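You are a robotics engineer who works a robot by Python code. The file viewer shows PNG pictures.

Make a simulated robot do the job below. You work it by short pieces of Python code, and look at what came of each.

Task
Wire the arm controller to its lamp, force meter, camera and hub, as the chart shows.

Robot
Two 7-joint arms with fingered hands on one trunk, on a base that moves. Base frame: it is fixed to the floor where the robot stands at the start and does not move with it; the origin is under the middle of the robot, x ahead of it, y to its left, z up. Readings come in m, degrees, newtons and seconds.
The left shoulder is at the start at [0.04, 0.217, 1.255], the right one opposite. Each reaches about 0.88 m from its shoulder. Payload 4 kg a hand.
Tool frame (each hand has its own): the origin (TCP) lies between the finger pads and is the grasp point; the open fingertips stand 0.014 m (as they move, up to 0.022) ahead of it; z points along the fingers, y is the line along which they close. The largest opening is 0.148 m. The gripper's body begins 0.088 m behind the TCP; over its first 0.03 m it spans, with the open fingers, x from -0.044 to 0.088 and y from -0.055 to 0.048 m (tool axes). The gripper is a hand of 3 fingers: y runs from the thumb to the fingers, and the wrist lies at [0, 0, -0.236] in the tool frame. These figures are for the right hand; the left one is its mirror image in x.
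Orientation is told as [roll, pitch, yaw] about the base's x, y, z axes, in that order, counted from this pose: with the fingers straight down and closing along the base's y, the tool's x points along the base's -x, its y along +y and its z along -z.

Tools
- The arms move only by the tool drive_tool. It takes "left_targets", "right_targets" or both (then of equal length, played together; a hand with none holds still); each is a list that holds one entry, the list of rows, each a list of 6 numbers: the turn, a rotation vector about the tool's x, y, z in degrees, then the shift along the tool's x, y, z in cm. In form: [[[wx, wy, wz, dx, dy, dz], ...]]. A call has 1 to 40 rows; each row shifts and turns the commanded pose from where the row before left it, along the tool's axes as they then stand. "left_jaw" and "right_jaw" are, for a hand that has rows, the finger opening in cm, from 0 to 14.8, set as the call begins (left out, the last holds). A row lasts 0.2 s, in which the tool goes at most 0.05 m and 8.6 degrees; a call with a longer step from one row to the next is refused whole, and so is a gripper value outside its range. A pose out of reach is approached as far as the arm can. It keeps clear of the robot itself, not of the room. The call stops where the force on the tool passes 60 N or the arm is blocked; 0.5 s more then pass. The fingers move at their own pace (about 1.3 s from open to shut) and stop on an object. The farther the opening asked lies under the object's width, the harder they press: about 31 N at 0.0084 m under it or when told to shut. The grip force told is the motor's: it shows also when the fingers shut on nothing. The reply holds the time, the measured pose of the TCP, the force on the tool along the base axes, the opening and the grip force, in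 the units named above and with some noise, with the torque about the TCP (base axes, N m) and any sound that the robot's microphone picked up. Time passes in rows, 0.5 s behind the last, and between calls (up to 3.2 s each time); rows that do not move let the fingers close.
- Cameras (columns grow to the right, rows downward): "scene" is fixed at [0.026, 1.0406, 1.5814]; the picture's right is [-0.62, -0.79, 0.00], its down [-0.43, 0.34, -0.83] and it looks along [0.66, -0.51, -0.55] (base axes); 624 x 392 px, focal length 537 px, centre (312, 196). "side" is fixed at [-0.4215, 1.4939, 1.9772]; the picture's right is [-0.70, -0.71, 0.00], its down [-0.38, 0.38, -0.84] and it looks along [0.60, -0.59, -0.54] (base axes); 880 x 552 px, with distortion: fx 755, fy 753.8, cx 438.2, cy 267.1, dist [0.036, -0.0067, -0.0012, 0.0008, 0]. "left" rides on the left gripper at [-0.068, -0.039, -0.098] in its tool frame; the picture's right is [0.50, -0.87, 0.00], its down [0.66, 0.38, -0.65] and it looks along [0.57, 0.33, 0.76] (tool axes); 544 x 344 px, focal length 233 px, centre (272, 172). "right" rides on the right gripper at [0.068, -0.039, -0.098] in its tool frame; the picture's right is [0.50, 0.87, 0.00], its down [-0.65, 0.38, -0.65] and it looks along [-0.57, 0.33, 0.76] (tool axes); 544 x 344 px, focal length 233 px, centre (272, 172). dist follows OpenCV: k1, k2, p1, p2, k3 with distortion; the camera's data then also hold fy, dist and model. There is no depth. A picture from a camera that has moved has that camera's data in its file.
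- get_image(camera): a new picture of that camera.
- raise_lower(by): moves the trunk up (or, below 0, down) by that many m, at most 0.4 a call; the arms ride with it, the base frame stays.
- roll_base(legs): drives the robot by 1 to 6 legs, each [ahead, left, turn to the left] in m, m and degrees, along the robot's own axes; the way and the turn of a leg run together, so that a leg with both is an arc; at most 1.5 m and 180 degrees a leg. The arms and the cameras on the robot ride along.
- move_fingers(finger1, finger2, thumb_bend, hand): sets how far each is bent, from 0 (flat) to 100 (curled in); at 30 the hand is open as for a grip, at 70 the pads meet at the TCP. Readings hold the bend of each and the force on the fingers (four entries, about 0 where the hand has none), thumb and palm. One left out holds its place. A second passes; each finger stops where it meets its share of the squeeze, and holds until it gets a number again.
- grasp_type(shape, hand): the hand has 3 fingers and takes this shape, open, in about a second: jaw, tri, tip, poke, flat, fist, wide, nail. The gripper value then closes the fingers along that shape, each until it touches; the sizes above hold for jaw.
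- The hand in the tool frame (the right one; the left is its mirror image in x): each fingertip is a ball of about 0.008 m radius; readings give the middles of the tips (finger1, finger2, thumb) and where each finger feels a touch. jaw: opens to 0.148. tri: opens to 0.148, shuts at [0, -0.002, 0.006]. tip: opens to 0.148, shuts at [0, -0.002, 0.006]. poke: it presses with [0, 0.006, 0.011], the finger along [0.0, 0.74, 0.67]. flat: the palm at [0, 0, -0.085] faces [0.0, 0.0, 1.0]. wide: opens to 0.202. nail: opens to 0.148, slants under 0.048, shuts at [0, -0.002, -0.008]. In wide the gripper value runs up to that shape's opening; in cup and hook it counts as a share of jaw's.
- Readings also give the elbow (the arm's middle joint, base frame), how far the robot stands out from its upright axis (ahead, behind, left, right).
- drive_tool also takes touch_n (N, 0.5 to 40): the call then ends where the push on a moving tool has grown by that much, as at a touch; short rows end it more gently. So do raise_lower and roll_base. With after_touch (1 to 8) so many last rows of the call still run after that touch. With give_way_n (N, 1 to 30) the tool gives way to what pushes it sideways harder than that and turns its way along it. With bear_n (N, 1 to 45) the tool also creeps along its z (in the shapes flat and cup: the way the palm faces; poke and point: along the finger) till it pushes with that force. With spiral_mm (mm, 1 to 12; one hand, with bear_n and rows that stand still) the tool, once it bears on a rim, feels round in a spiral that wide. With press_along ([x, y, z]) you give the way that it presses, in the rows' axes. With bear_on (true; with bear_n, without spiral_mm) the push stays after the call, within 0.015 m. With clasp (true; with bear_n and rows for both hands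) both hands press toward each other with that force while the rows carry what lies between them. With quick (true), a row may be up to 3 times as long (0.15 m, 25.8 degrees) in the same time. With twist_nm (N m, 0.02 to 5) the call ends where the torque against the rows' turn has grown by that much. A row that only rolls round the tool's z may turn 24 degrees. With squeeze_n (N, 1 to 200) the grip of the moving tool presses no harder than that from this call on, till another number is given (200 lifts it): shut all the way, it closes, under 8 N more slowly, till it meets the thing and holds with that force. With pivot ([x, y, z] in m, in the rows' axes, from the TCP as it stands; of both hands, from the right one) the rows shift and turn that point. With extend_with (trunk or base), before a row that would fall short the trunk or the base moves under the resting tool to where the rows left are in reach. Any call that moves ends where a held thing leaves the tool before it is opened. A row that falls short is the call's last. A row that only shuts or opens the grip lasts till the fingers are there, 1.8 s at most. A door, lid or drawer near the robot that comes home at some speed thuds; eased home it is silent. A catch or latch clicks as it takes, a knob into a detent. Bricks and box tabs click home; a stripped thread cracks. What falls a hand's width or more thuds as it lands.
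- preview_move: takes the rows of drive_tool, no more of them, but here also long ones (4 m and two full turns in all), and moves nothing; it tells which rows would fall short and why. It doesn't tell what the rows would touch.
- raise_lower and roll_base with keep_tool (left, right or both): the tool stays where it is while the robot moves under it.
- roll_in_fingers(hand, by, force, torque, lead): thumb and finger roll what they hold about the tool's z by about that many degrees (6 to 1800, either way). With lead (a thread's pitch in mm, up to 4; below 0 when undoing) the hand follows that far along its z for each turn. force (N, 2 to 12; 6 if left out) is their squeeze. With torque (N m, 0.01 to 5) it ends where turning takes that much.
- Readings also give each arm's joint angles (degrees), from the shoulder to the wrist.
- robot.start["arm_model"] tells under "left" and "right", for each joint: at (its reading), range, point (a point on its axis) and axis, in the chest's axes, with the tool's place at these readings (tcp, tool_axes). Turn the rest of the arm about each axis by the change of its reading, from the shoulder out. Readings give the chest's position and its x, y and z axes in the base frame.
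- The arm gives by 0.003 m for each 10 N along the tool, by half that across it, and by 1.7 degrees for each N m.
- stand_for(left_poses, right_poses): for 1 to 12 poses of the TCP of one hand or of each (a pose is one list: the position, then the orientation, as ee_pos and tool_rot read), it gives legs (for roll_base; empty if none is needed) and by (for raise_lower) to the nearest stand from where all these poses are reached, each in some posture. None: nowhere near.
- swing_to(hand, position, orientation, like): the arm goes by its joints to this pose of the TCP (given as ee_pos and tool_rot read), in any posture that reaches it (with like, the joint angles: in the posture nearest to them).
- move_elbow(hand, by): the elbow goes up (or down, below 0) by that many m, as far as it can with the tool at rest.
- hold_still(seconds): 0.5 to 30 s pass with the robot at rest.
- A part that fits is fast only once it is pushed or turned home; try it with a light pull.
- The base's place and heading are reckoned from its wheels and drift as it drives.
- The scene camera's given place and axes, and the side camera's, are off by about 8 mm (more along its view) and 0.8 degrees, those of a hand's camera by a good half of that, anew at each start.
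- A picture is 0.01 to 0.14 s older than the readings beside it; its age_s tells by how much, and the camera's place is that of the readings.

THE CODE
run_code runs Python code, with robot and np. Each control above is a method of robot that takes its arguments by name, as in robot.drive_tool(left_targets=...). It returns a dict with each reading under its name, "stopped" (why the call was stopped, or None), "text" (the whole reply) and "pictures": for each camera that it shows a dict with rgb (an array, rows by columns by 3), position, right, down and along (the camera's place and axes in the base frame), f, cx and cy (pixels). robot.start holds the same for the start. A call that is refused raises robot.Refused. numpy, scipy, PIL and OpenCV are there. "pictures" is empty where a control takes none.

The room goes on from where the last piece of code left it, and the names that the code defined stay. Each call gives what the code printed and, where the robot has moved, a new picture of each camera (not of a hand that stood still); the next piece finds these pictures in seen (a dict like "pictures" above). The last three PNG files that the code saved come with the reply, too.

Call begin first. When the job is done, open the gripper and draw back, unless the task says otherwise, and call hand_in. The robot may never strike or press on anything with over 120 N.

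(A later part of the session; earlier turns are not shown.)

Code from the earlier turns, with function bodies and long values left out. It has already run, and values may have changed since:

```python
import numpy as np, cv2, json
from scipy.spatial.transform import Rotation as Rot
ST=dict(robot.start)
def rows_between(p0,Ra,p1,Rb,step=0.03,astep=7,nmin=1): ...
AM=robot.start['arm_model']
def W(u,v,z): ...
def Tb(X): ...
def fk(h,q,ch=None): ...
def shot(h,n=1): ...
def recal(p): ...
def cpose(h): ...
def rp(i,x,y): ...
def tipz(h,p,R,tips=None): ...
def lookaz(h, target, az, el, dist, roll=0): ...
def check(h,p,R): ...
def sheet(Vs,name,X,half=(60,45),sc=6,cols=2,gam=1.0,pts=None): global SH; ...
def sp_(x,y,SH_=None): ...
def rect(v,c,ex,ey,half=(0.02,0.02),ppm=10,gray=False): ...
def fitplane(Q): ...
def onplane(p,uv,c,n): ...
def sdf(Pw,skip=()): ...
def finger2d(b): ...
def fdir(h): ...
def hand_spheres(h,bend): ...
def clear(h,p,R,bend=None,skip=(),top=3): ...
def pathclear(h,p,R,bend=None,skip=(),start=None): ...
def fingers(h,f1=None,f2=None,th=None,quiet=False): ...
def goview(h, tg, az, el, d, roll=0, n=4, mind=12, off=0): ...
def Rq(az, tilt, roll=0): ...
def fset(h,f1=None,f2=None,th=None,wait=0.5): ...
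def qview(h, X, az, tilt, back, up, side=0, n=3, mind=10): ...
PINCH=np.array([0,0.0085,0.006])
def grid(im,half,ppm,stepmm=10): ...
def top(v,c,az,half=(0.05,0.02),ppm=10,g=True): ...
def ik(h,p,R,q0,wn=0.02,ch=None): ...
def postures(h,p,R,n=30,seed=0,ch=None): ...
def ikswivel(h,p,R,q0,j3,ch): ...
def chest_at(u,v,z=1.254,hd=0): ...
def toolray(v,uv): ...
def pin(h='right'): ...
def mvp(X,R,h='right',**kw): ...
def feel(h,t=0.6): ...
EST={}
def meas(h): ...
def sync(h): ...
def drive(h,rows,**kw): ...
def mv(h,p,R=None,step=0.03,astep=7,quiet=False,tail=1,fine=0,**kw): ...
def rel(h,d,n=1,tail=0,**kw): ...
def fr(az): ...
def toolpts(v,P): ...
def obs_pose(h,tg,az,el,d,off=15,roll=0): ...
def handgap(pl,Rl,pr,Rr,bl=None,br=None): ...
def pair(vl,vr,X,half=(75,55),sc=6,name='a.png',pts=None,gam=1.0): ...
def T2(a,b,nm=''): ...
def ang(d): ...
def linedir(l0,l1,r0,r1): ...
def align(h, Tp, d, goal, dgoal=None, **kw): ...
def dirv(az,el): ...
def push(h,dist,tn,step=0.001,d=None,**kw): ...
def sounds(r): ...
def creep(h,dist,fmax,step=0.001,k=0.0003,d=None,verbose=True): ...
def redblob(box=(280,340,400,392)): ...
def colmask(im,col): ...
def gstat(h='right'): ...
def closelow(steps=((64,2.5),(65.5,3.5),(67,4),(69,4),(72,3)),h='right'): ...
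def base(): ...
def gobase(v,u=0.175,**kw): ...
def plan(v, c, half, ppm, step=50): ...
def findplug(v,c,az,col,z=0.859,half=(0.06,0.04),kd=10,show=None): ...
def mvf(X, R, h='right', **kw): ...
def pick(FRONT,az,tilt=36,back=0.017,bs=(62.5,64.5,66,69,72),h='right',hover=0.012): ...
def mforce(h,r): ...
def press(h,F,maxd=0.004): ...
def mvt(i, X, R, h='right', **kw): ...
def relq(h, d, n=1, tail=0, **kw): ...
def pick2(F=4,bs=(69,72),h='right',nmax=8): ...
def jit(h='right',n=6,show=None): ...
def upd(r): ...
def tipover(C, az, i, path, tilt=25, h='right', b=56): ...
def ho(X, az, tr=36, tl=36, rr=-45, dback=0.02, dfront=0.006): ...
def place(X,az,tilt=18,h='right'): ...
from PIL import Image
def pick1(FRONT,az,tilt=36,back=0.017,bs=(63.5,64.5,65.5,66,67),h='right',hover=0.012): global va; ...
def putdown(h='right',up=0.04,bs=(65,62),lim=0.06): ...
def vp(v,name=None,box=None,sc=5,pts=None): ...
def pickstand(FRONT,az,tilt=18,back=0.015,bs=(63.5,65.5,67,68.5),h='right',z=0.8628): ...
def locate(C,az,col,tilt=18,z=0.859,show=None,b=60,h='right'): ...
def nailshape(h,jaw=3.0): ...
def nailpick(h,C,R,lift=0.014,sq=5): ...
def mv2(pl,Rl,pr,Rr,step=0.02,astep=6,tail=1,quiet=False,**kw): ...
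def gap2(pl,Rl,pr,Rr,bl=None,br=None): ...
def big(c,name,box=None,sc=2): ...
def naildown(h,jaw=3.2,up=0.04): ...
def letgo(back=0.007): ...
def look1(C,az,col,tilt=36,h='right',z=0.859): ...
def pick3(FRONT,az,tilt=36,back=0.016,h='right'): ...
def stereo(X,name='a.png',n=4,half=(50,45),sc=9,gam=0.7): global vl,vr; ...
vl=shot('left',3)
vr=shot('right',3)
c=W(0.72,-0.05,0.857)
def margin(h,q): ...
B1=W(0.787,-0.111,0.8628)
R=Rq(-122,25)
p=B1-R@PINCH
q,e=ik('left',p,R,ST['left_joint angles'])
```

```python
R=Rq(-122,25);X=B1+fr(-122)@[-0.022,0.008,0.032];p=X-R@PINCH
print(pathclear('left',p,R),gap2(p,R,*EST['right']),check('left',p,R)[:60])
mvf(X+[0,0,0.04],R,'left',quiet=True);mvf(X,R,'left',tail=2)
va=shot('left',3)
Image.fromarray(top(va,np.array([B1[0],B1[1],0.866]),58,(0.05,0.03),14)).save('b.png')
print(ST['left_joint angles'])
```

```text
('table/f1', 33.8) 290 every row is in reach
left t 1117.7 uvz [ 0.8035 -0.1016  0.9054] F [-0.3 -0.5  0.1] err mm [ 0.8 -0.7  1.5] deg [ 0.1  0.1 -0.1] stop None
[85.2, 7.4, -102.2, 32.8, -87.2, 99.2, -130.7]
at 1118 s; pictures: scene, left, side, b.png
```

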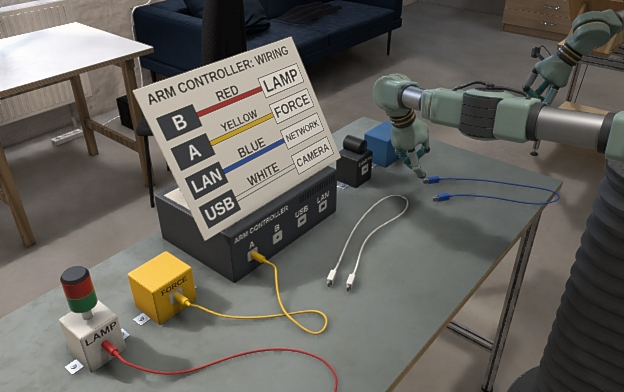

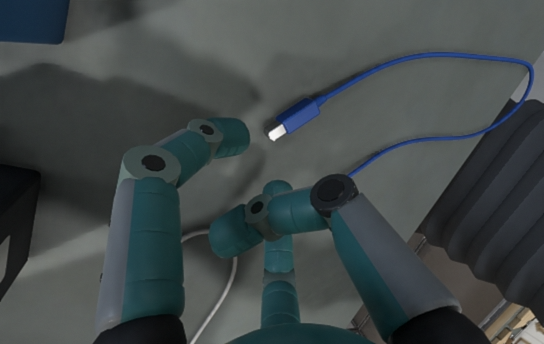

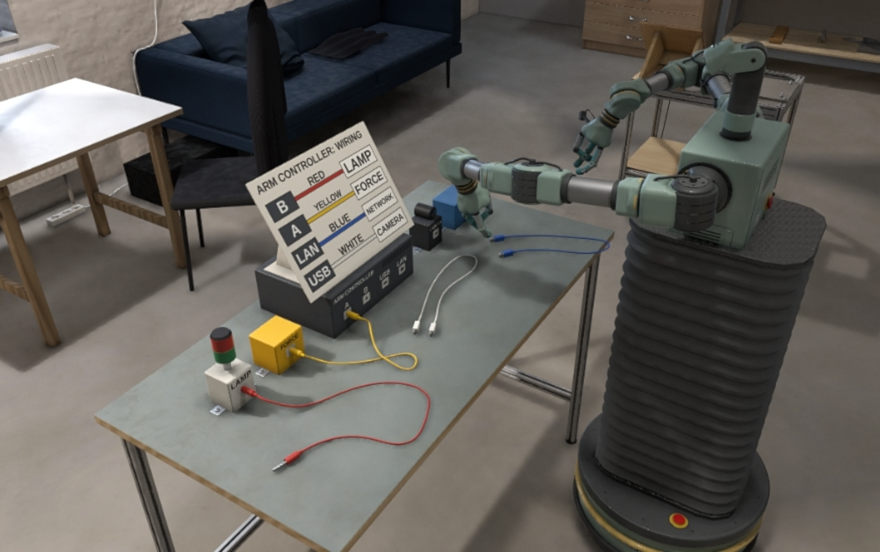

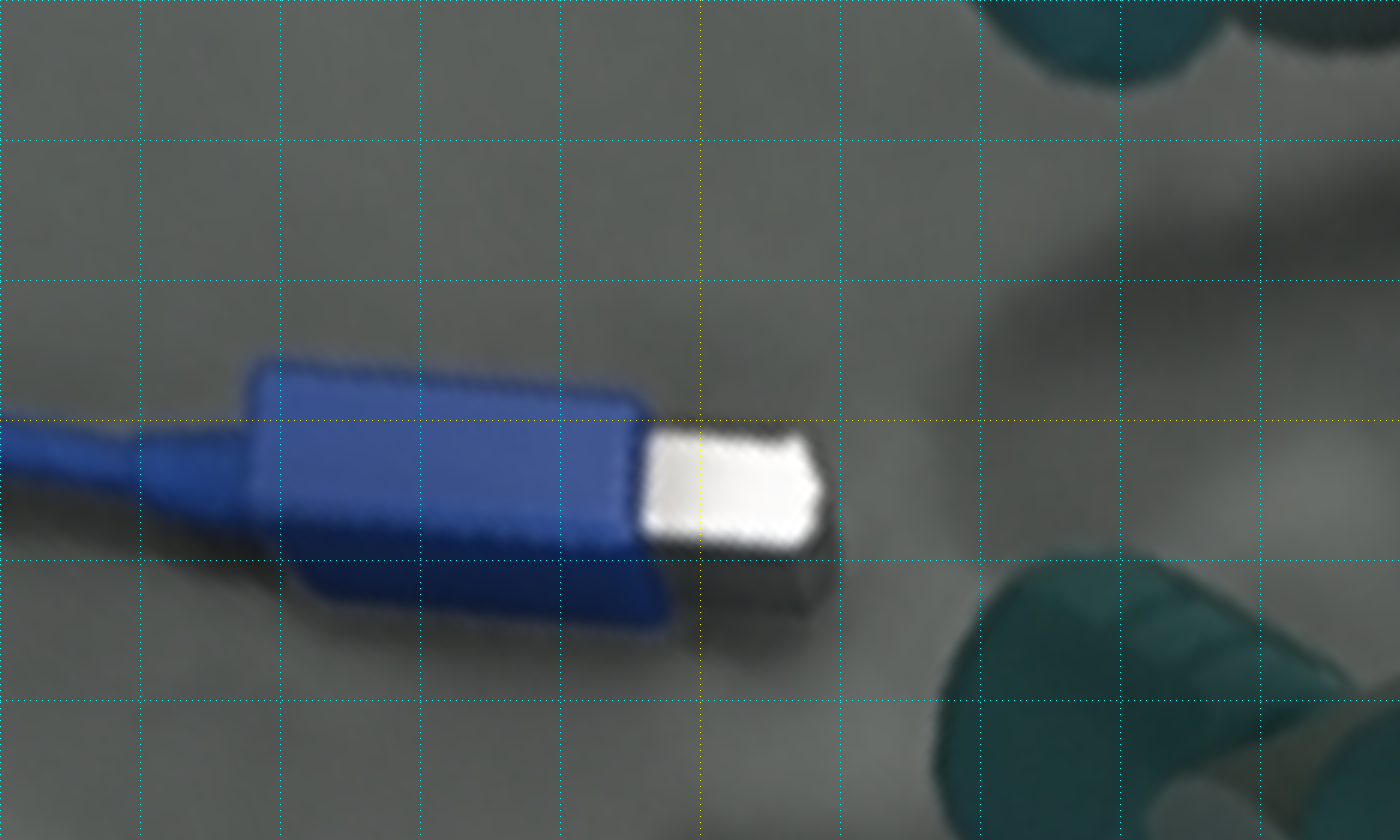

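```python
def topface(c,az,ppm,ctr,RL,FL,FR,RR):
    P=(np.array([RL,FL,FR,RR],float)-ctr)*[1,-1]/ppm/1000
    f=(P[1]+P[2])/2;d=f-(P[0]+P[3])/2;a=az+np.degrees(np.arctan2(d[1],d[0]))
    F=np.array(c)+fr(az)@[f[0],f[1],0];print('front',Tb(F),'az %.1f len %.1f wid %.1f'%(a,np.linalg.norm(d)*1000,np.linalg.norm(P[1]-P[2])*1000));return F,a
def picknose(F,az,tilt=25,d=0.005,h='left',bs=(66.3,67,67.7,68.4,69),fmin=5.5):
    R=Rq(az-180,tilt);G=F-fr(az)[:,0]*d;G[2]=0.8615
    fingers(h,63.5,63.5,quiet=True)
    mvf(G+[0,0,0.024],R,h,quiet=True);mvf(G+[0,0,0.012],R,h,step=0.006,quiet=True);mvf(G+[0,0,0.003],R,h,step=0.002,quiet=True,touch_n=2.2,tail=2)
    va=shot(h,2);print(Tb(pin(h)[0]),end='');gstat(h)
    if max(ST[h+'_finger forces'][:2])>0.4: vp(va,'pick.png');return False
    fingers(h,65.5,65.5,quiet=True)
    for i in range(5):
        r=rel(h,[0,0,-0.0008],1,tail=3);f=mforce(h,r)
        if f[2]>0.6 or max(ST[h+'_finger forces'][:2])>0.7: print('touch',i);break
    for i in range(3):
        if max(ST[h+'_finger forces'][:2])<0.25: break
        r=rel(h,[0,0,0.0007],1,tail=3)
    print(Tb(pin(h)[0]),end='');gstat(h)
    for b in bs:
        fingers(h,b,b,quiet=True);print(b,end='');gstat(h)
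        if min(ST[h+'_finger forces'][:2])>fmin: break
    relq(h,[0,0,0.014],6,tail=1);print('lifted',end='');gstat(h)
    Image.fromarray(np.hstack([vp(va),vp(shot(h,2))])).save('pick.png')
    return min(ST[h+'_finger forces'][:2])>1.5
F,az=topface([B1[0],B1[1],0.866],58,14,(700,420),(255,358),(645,397),(632,555),(247,522))
print(picknose(F,az))
```

```text
front [ 0.7881 -0.1168  0.866 ] az 52.7 len 27.8 wid 11.3
[ 0.7836 -0.1206  0.8636]  ff [0.0, 0.0] tips [[-20.0, 10.8, 5.5], [17.7, 11.1, 6.4]] 
[ 0.7834 -0.1213  0.8605]  ff [0.2, 0.1] tips [[-14.9, 8.0, 5.8], [15.0, 9.4, 5.7]] 
66.3  ff [0.1, 0.1] tips [[-14.2, 7.9, 6.6], [13.8, 7.7, 5.7]] 
67  ff [3.7, 3.6] tips [[-11.4, 5.9, 5.9], [12.5, 4.5, 6.4]] contact dz mm [-0.3 -0.1]
67.7  ff [2.4, 2.4] tips [[-12.5, 8.2, 6.0], [11.7, 8.8, 6.4]] contact dz mm [0.7 0.7]
68.4  ff [3.6, 3.7] tips [[-13.4, 9.4, 5.1], [12.2, 9.5, 5.3]] contact dz mm [0.4 0.4]
69  ff [5.1, 5.2] tips [[-13.1, 7.9, 6.8], [9.9, 8.8, 6.1]] contact dz mm [ 0.8 -0.1]
lifted  ff [8.5, 8.6] tips [[-12.9, 4.0, 4.9], [9.9, 8.8, 6.1]] contact dz mm [-2.4  0.5]
True
at 1136 s; pictures: scene, left, side, pick.png
```

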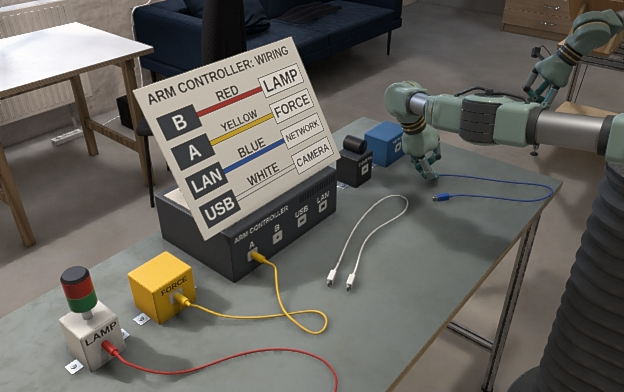

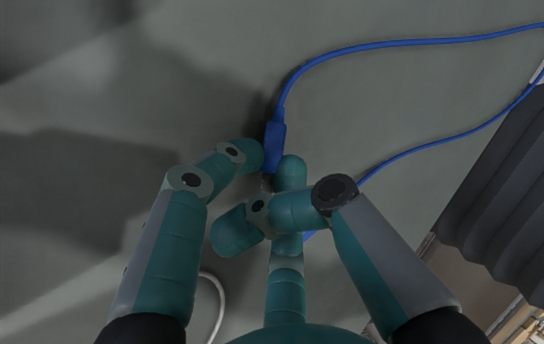

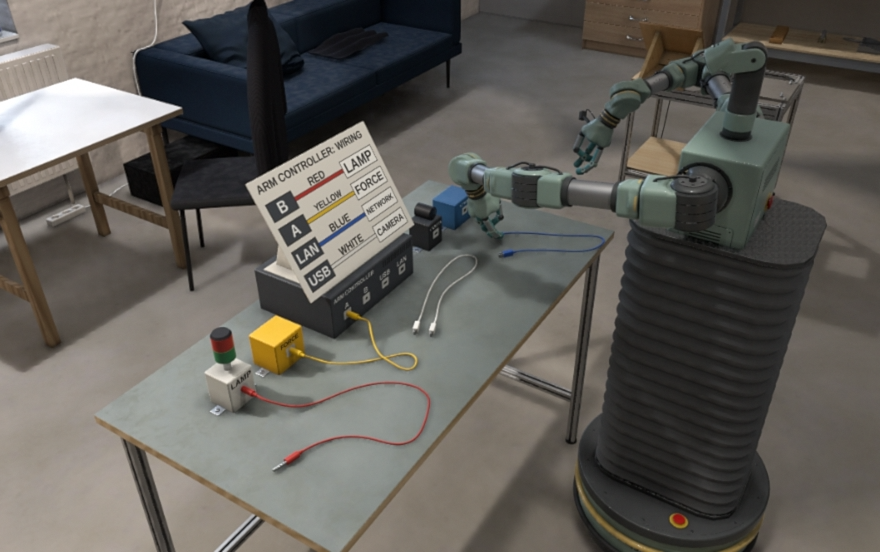

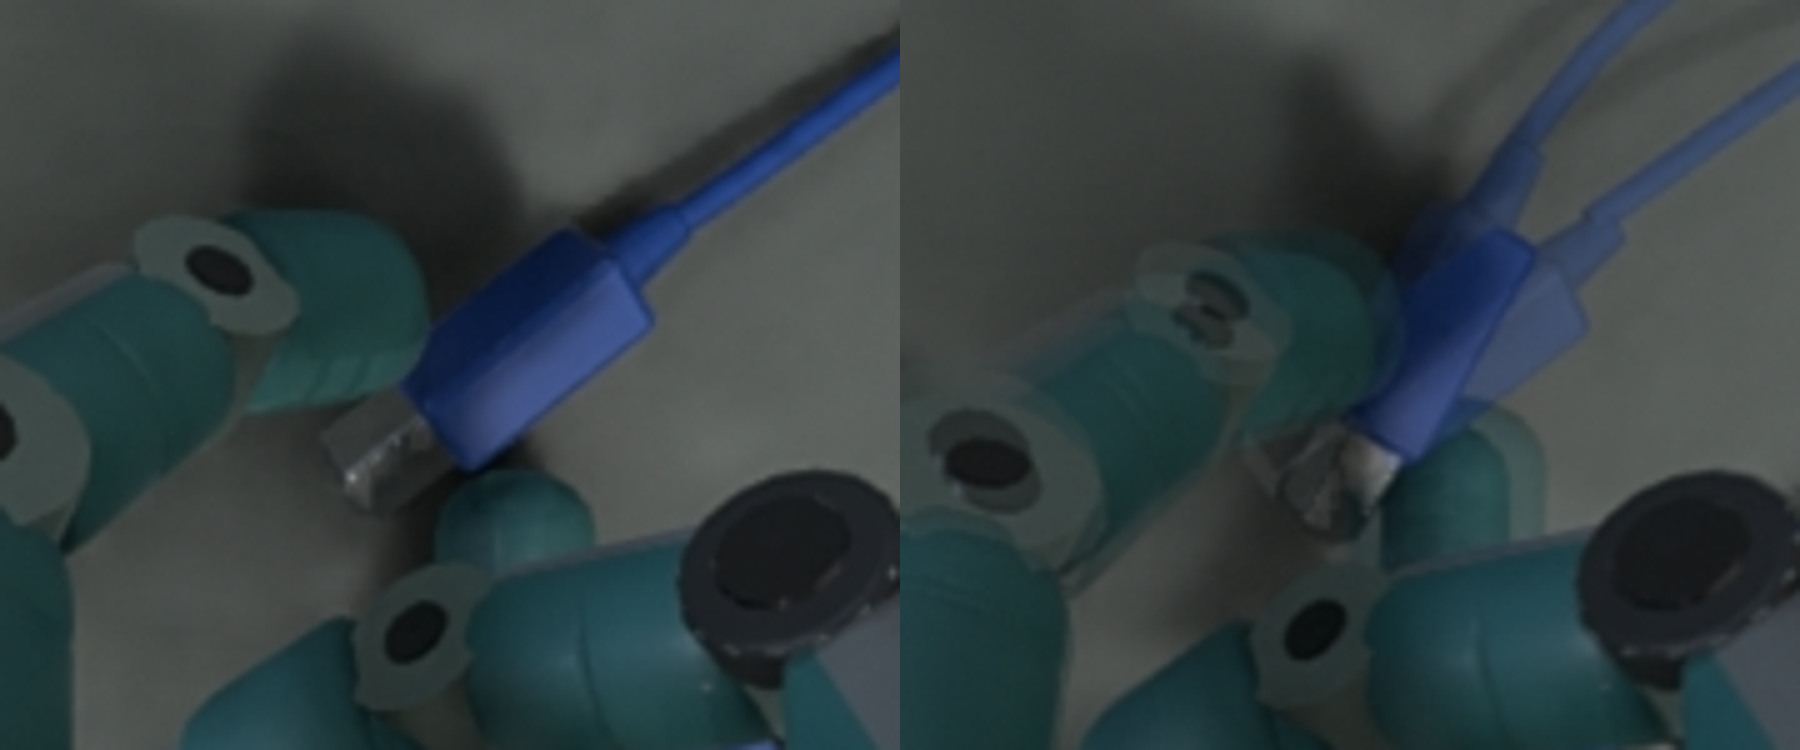

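```python
print(jit('left'))
fingers('left',67.2,67.2,quiet=True);gstat('left');feel('left',1.0);gstat('left')
print(jit('left'))
Image.fromarray(np.hstack([vp(shot('left',1)),vp(shot('left',1))])).save('pick.png')
```

```text
jit f1 0.8 f2 0.8 th 0.7
  ff [0.3, 0.0] tips [[-11.1, 5.9, 6.0], [11.4, 6.3, 5.6]] 
  ff [0.9, 0.0] tips [[-11.1, 5.9, 6.0], [11.4, 6.3, 5.6]] 
jit f1 0.7 f2 0.7 th 0.6
at 1139 s; pictures: scene, side, pick.png
```

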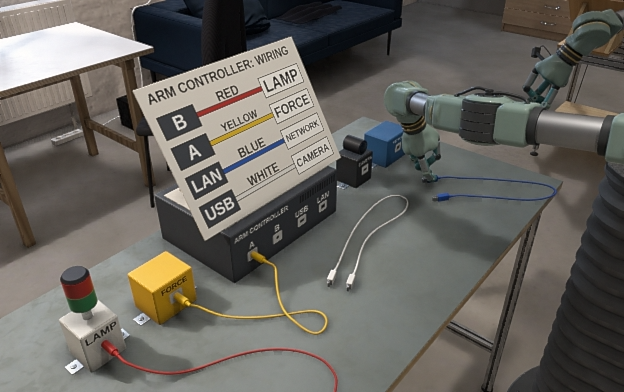

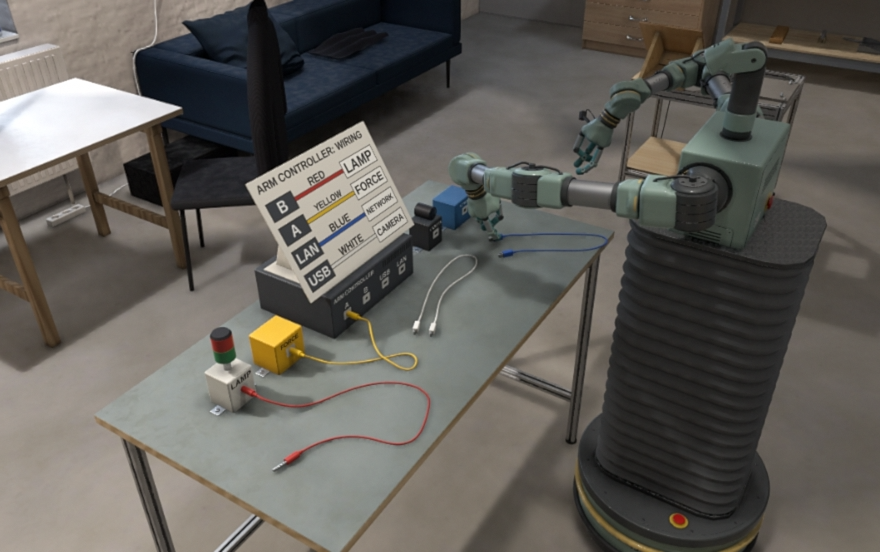

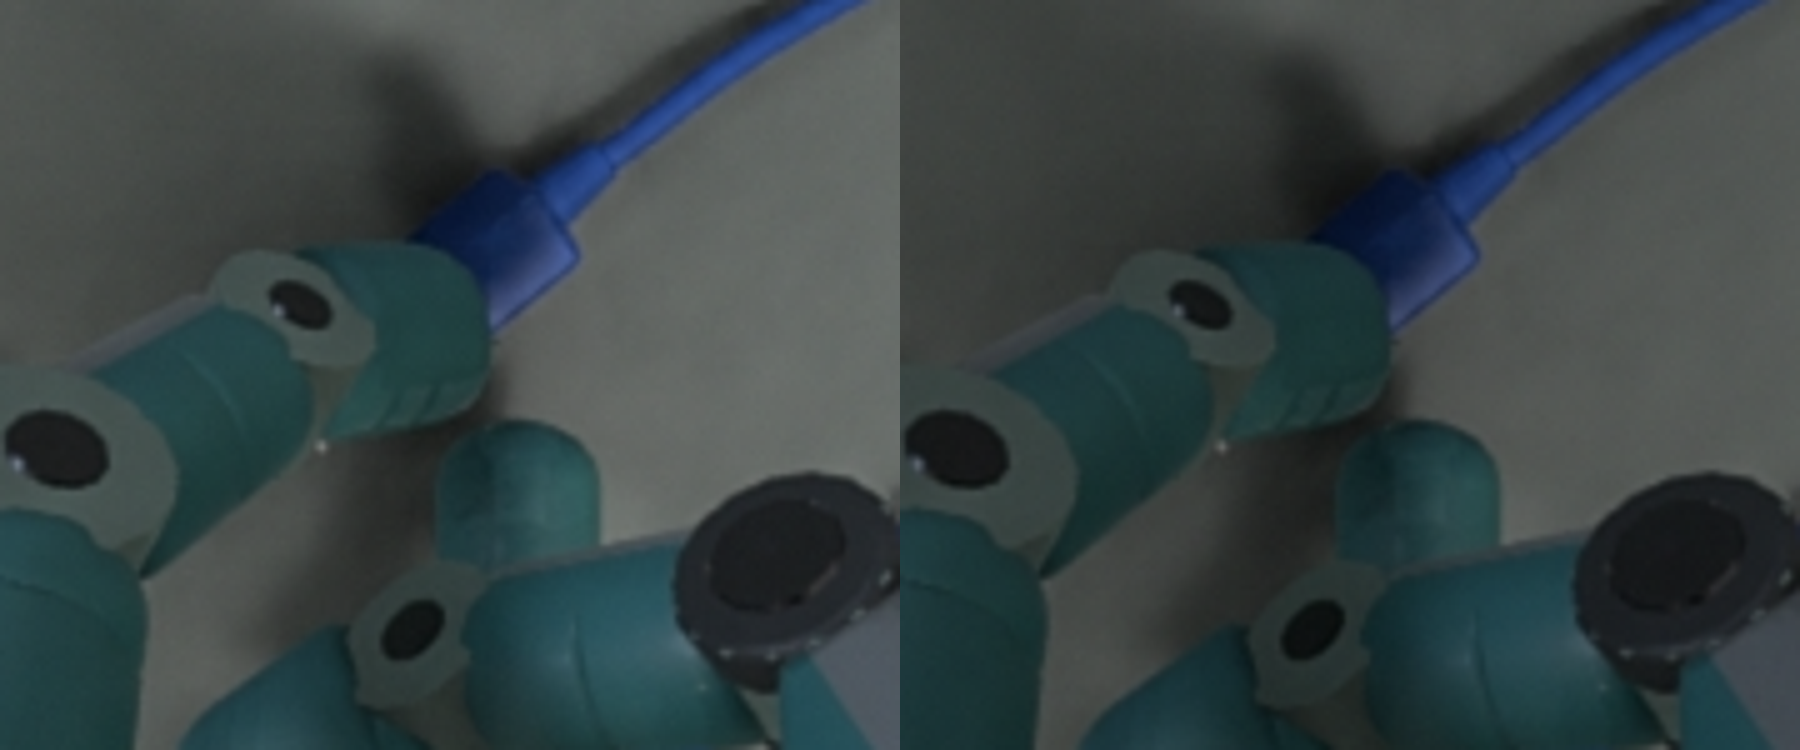

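```python
def hovernose(F,az,tilt=25,h='left',name='b.png'):
    fingers(h,60,60,quiet=True)
    R=Rq(az-180,tilt);X=np.array([F[0],F[1],0.8628])+fr(az-180)@[-0.022,0.008,0.032]
    print(pathclear(h,X-R@PINCH,R,skip=('table',)));mvf(X,R,h,tail=2,quiet=True)
    global TC;TC=(np.array([F[0],F[1],0.8655]),az,14,(700,420))
    Image.fromarray(top(shot(h,3),TC[0],az,(0.05,0.03),14)).save(name)
relq('left',[0,0,0.015],3)
hovernose(F,az)
```

```text
('net/f1', 33.7)
at 1143 s; pictures: scene, left, side, b.png
```

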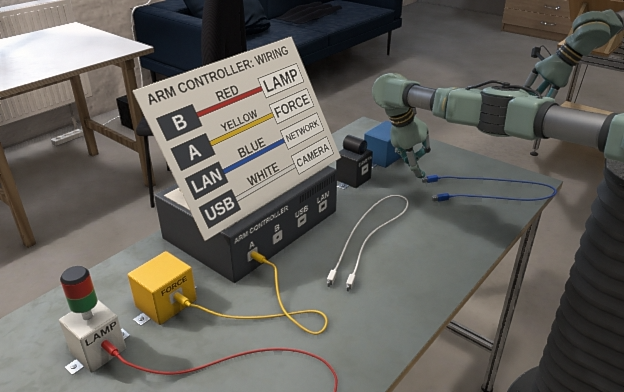

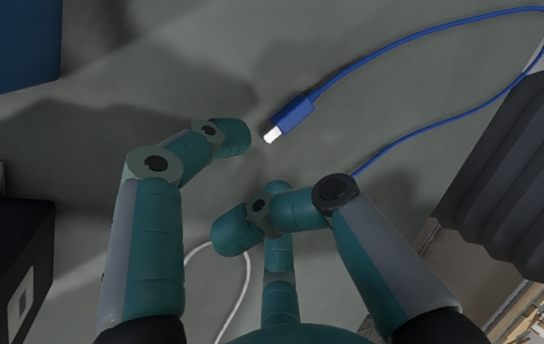

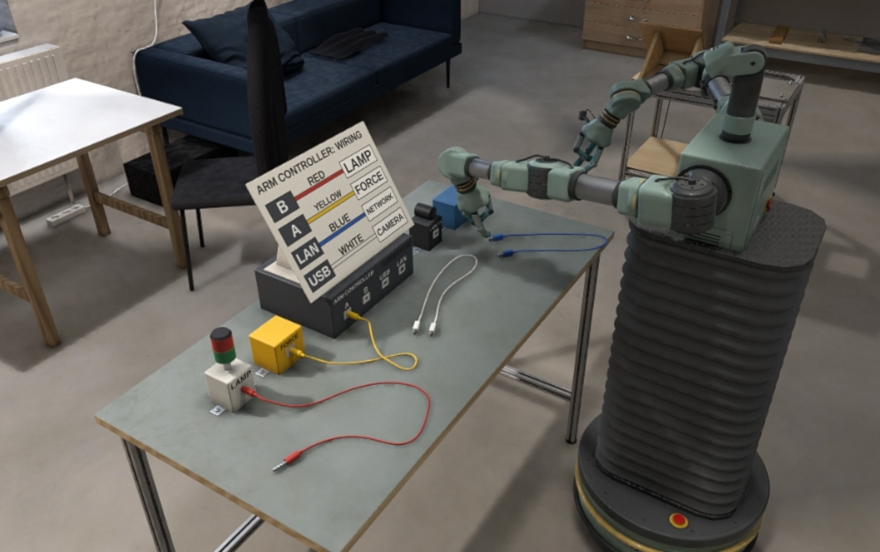

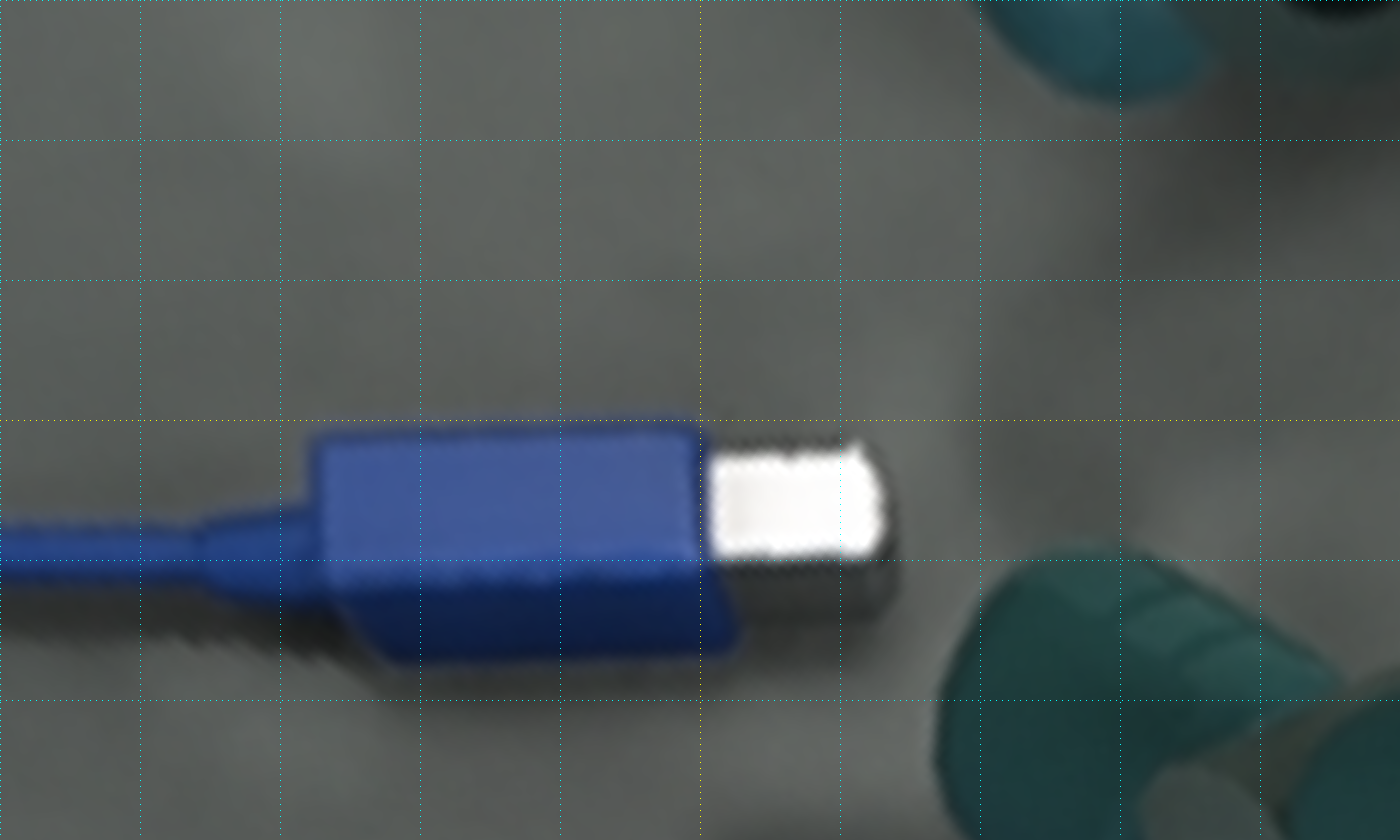

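```python
F,az=topface(*TC,(312,432),(702,420),(708,572),(318,592))
print(picknose(F,az,bs=(66.3,67,67.4),fmin=2.5))
feel('left',2);gstat('left');print(jit('left'))
```

```text
front [ 0.7926 -0.1199  0.8655] az 55.0 len 27.9 wid 10.9
[ 0.8033 -0.1158  0.8799]  ff [0.1, 0.0] tips [[-18.0, 9.6, 6.6], [17.9, 9.4, 6.1]] 
[ 0.8022 -0.1155  0.8755]  ff [0.0, 0.0] tips [[-14.7, 8.8, 6.9], [15.4, 8.3, 6.4]] 
66.3  ff [0.1, 0.0] tips [[-13.6, 7.5, 5.8], [13.5, 7.4, 5.8]] 
67  ff [0.0, 0.0] tips [[-12.0, 7.1, 5.8], [12.7, 5.4, 5.6]] 
67.4  ff [0.0, 0.0] tips [[-12.0, 7.1, 5.8], [12.7, 5.4, 5.6]] 
lifted  ff [0.0, 0.0] tips [[-12.0, 7.1, 5.8], [12.7, 5.4, 5.6]] 
False
  ff [0.0, 0.1] tips [[-12.0, 7.1, 5.8], [12.7, 5.4, 5.6]] 
jit f1 0.8 f2 1.0 th 0.7
at 1162 s; pictures: scene, left, side, pick.png
```

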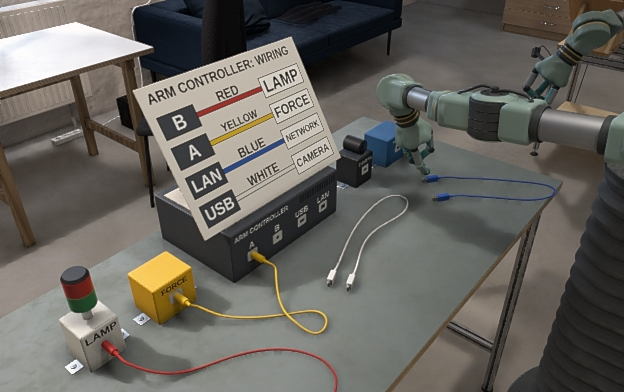

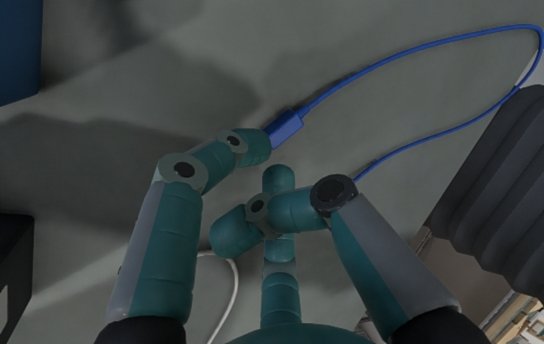

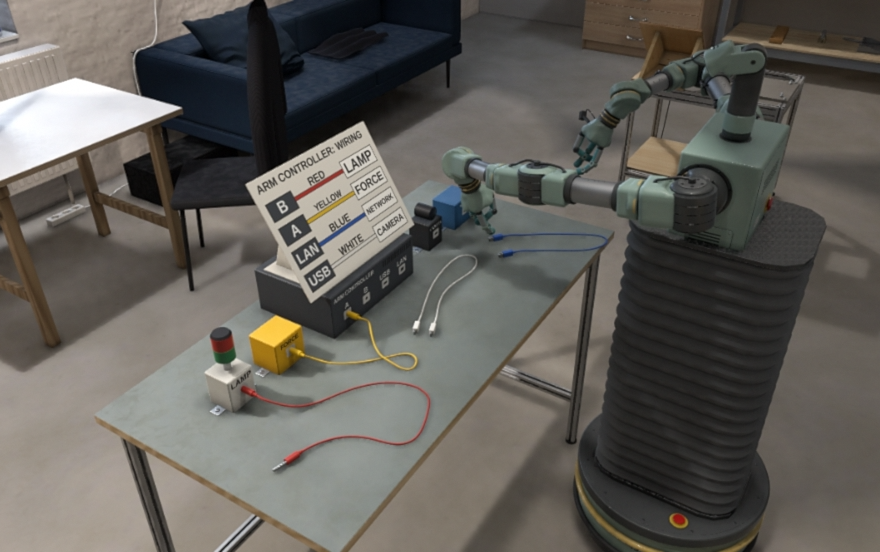

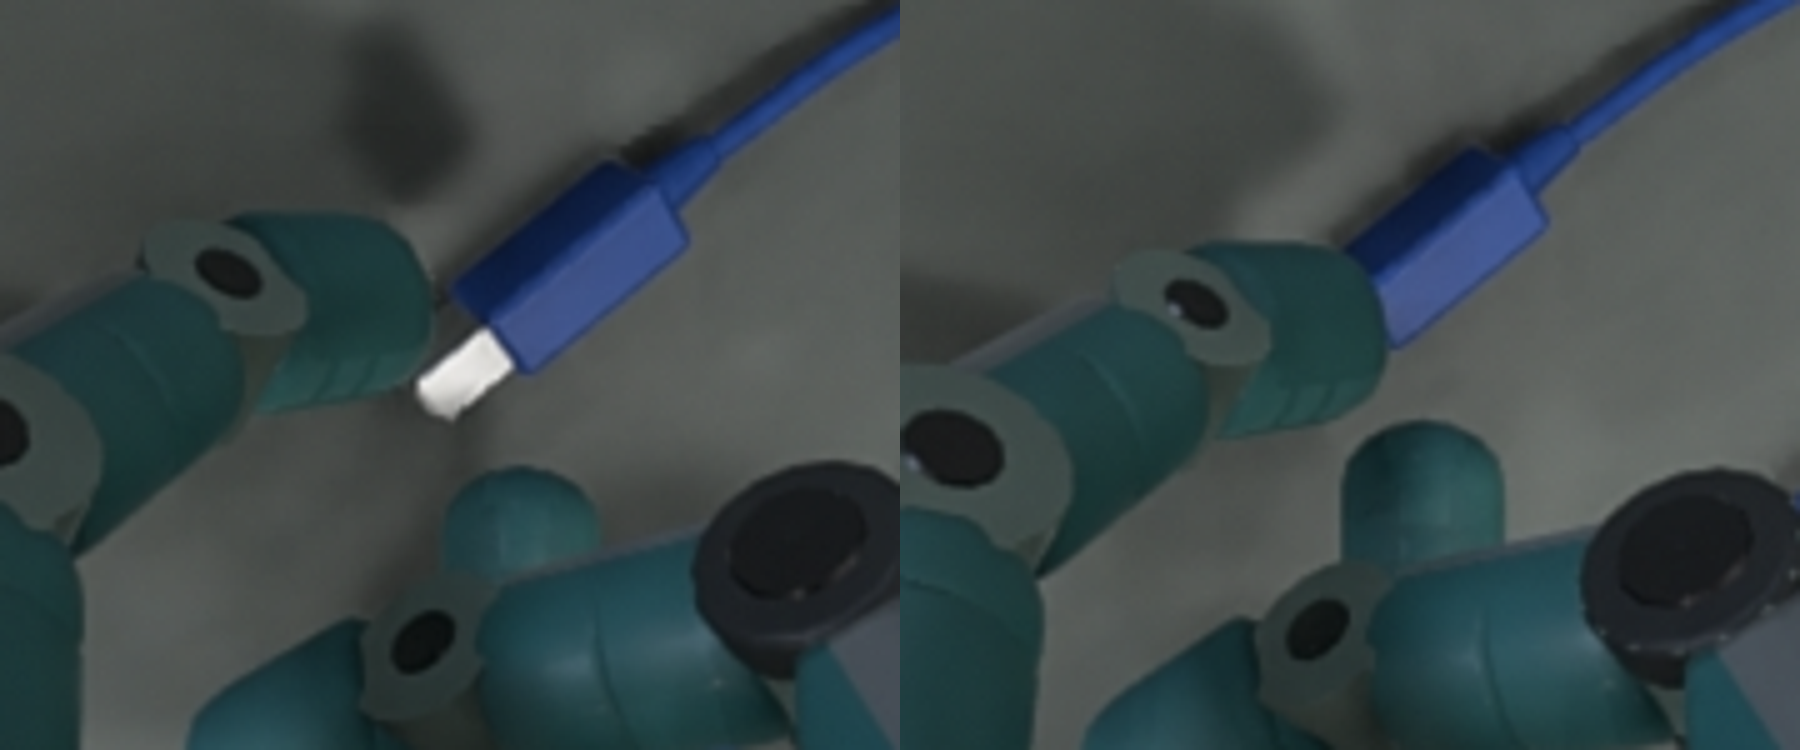

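```python
print(ST['text'][:1500])
R=Rq(az-180,25);G=F-fr(az)[:,0]*0.005;G[2]=0.8645
print(Tb(G),Tb(pin('left')[0]),Tb(EST['left'][0]+EST['left'][1]@PINCH))
print(check('left',G-R@PINCH,R))
print(np.degrees(Rot.from_matrix(cpose('left')[1]@R.T).as_rotvec()))
```

```text
time: 1161.8
left_ee_pos: [0.8046, 0.0705, 0.8991]
left_tool_rot: [-25.3, 0.4, -22.8]
left_ft_force: [-0.5, 0.4, 0.3]
left_mean force: [-0.18, 0.05, 0.06]
left_wrist_torque: [-0.01, 0.02, 0.01]
left_opening: 0.036
left_grasp_force: 0.1
left_shape: fingers
left_bend: [67.0, 67.0, 100.0]
left_finger forces: [0.0, 0.1, 0.0, 0.0, 0.0, 0.1]
left_fingertips: [[-0.012, 0.0071, 0.0058], [0.0127, 0.0054, 0.0056], [0.0, 0.0278, -0.0393]]
left_joint angles: [82.9, 2.4, -94.6, 24.8, -97.9, 106.5, -139.2]
left_elbow: [0.5625, 0.1825, 1.1547]
right_ee_pos: [0.7437, -0.2291, 1.0111]
right_tool_rot: [-30.2, 0.2, 133.5]
right_ft_force: [-0.5, -0.8, 0.3]
right_mean force: [0.16, 0.09, -0.12]
right_wrist_torque: [-0.01, -0.01, 0.01]
right_opening: 0.036
right_grasp_force: 0.0
right_shape: fingers
right_bend: [61.0, 61.0, 100.0]
right_finger forces: [0.1, 0.0, 0.0, 0.0, 0.0, 0.0]
right_fingertips: [[0.0207, 0.0117, 0.0067], [-0.0219, 0.0121, 0.0065], [-0.0001, 0.0278, -0.0382]]
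right_joint angles: [108.5, 62.2, -110.8, 126.9, -123.0, 66.6, 20.9]
right_elbow: [0.5562, -0.5691, 1.2569]
trunk travel left (down, up): [-0.373, 0.133]
robot x, y, heading: [0.2135, -0.1059, 12.8]
stands out: [0.729, 0.276, 0.276, 0.599]
chest position: [0.2219, -0.1056, 1.2043]
chest axes: [[0.9753, 0.2209, -0.0049], [-0.2209, 0.9753, 0.0014], [0.005, -0.0003, 1.0]]
[ 0.7897 -0.1239  0.8645] [ 0.8013 -0.1161  0.8906] [ 0.8024 -0.1151  0.8902]
every row is in reach
[-0.117   0.4826 -1.4024]
at 1162 s; pictures: scene, side
```

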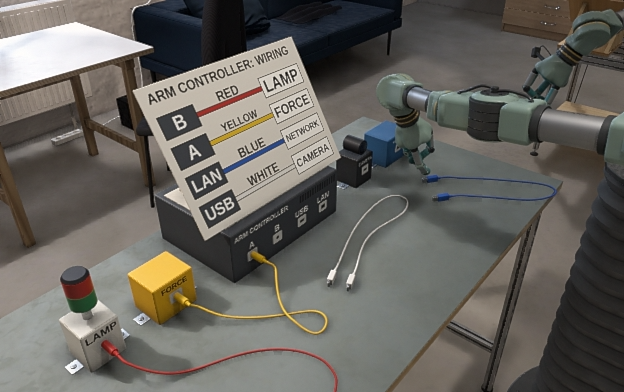

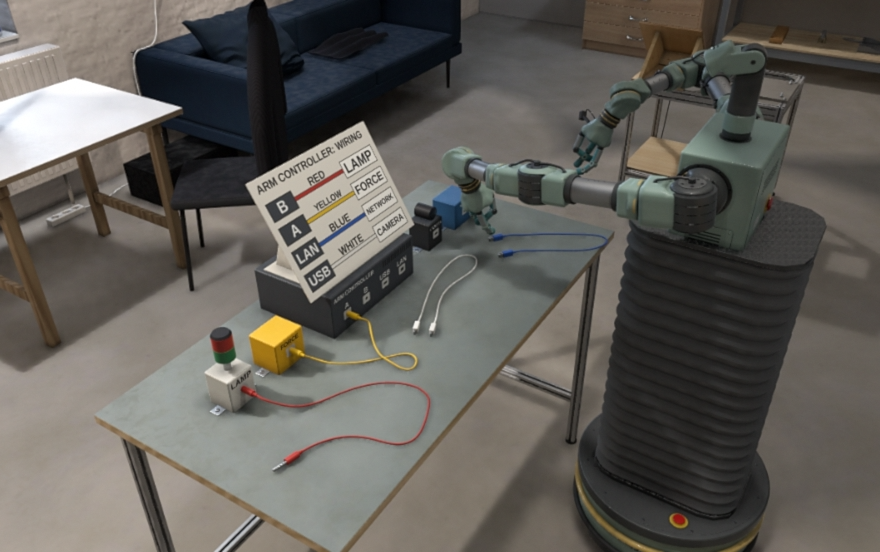

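```python
def mv(h,p,R=None,step=0.03,astep=7,quiet=False,tail=1,fine=0,**kw):
    p=np.array(p,float)
    if h not in EST or np.linalg.norm(meas(h)[0]-EST[h][0])>0.005: sync(h)
    if R is None: R=EST[h][1]
    for it in range(1+fine):
        rows=rows_between(*EST[h],p,R,step,astep)+[[0]*6]*tail
        while rows:
            r=drive(h,rows[:40],**kw); rows=rows[40:]
            if r['stopped']: break
        if r['stopped']: break
    p1,Rb=meas(h);bad=np.linalg.norm(p1-p)>0.004
    if not quiet or r['stopped'] or bad:
        print(h,'t',r['time'],'uvz',Tb(p1),'F',Tb(r[h+'_ft_force']).round(1),'err mm',(Tb(p1-p)*1000).round(1),'deg',np.degrees(Rot.from_matrix(Rb@R.T).as_rotvec()).round(1),'stop',r['stopped'])
        if bad and not r['stopped']: print('  OFF:',[l for l in r['text'].split('\n') if 'short' in l or 'reach' in l])
    return r
relq('left',W(-0.03,0,0.07),4,tail=2)
gobase(-0.17,0.208)
r=upd(robot.raise_lower(by=-0.03));sync('left');sync('right')
hovernose(F,az);print(ST['left_joint angles'])
```

```text
base (array([ 0.2084, -0.1684]), 13.1) None
('net/f1', 30.0)
[86.2, 14.4, -93.2, 47.3, -97.0, 102.8, -125.7]
at 1169 s; pictures: scene, right, left, side, b.png
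```

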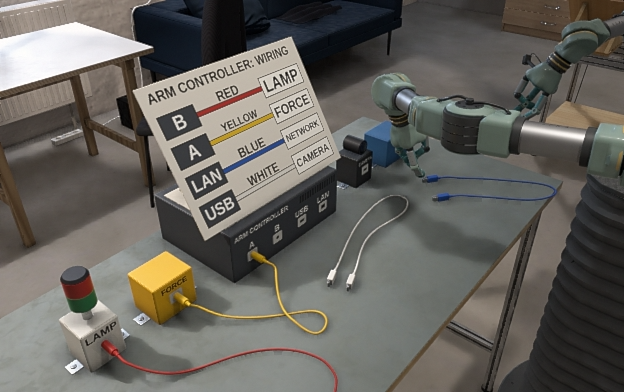

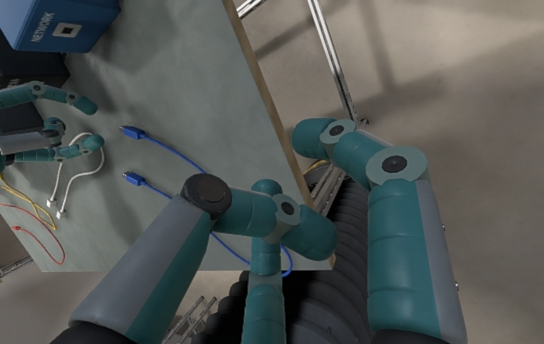

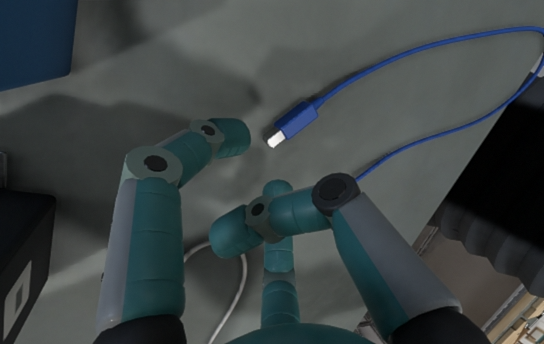

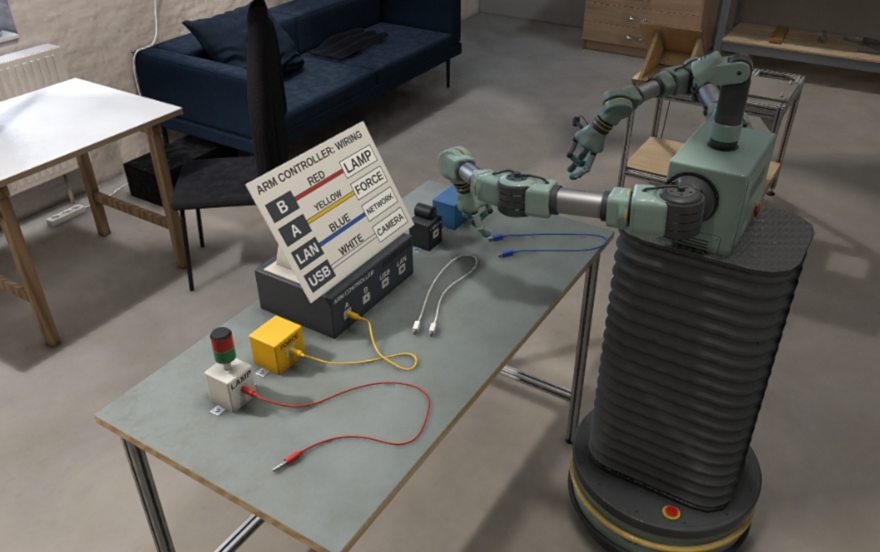

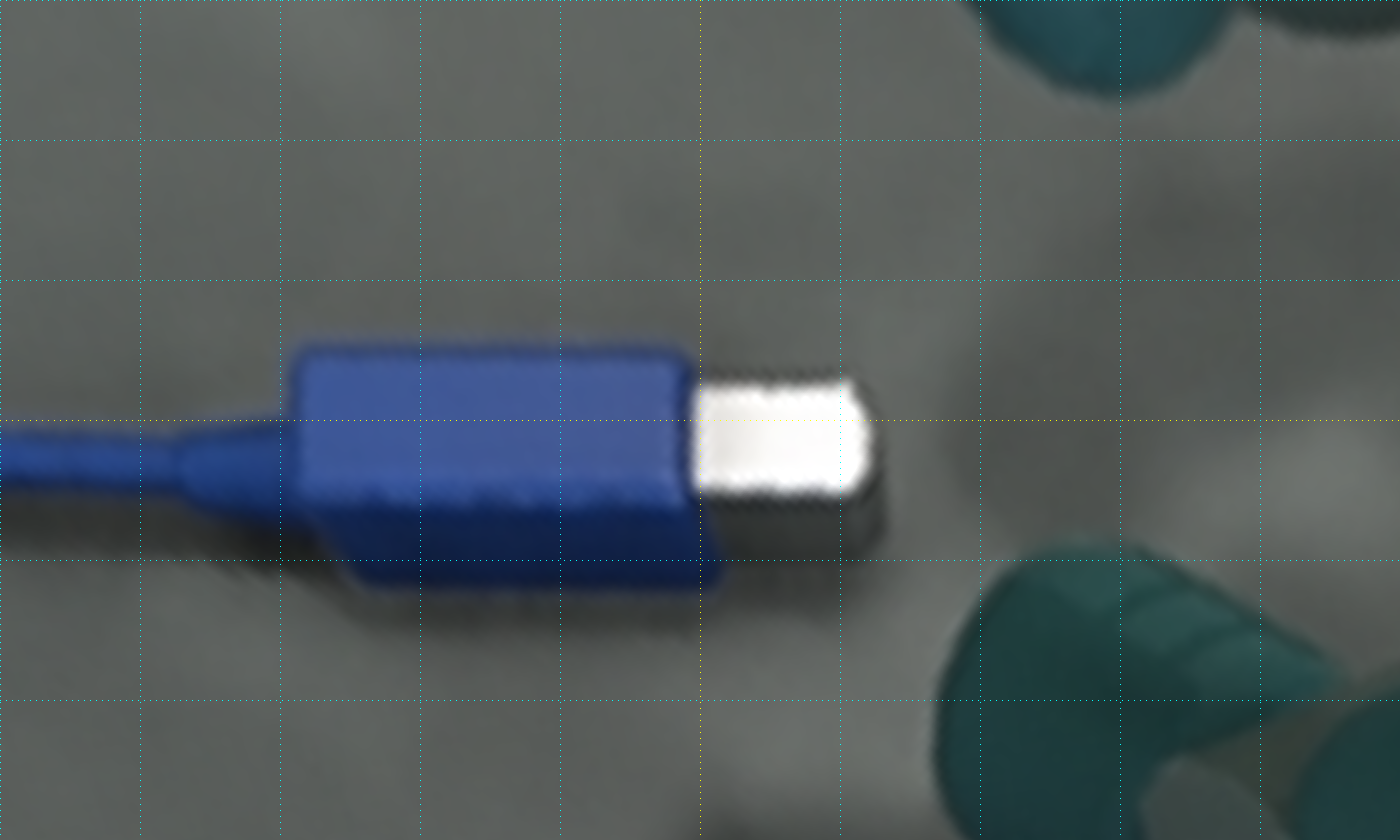

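```python
F,az=topface(*TC,(293,345),(685,350),(687,508),(293,507))
print(picknose(F,az,bs=(66.3,67,67.4),fmin=2.5))
feel('left',2);gstat('left');print(jit('left'))
```

```text
front [ 0.7926 -0.121   0.8655] az 54.6 len 28.1 wid 11.3
[ 0.7886 -0.128   0.8634]  ff [0.1, 0.1] tips [[-17.2, 10.0, 6.2], [18.3, 10.4, 5.8]] 
[ 0.7899 -0.1256  0.86  ]  ff [0.1, 0.1] tips [[-14.8, 8.6, 6.2], [14.5, 9.3, 6.5]] 
66.3  ff [0.2, 0.2] tips [[-13.4, 8.0, 6.0], [14.2, 7.9, 6.6]] 
67  ff [3.7, 3.6] tips [[-11.8, 5.6, 6.1], [12.4, 6.3, 6.7]] contact dz mm [-0.3  0.8]
lifted  ff [3.7, 3.6] tips [[-11.8, 5.6, 6.1], [12.4, 6.3, 6.7]] contact dz mm [0.1 0.4]
True
  ff [3.5, 3.6] tips [[-11.8, 5.6, 6.1], [12.4, 6.3, 6.7]] contact dz mm [-0.4  1.4]
jit f1 0.7 f2 0.6 th 0.6
at 1184 s; pictures: scene, left, side, pick.png
```

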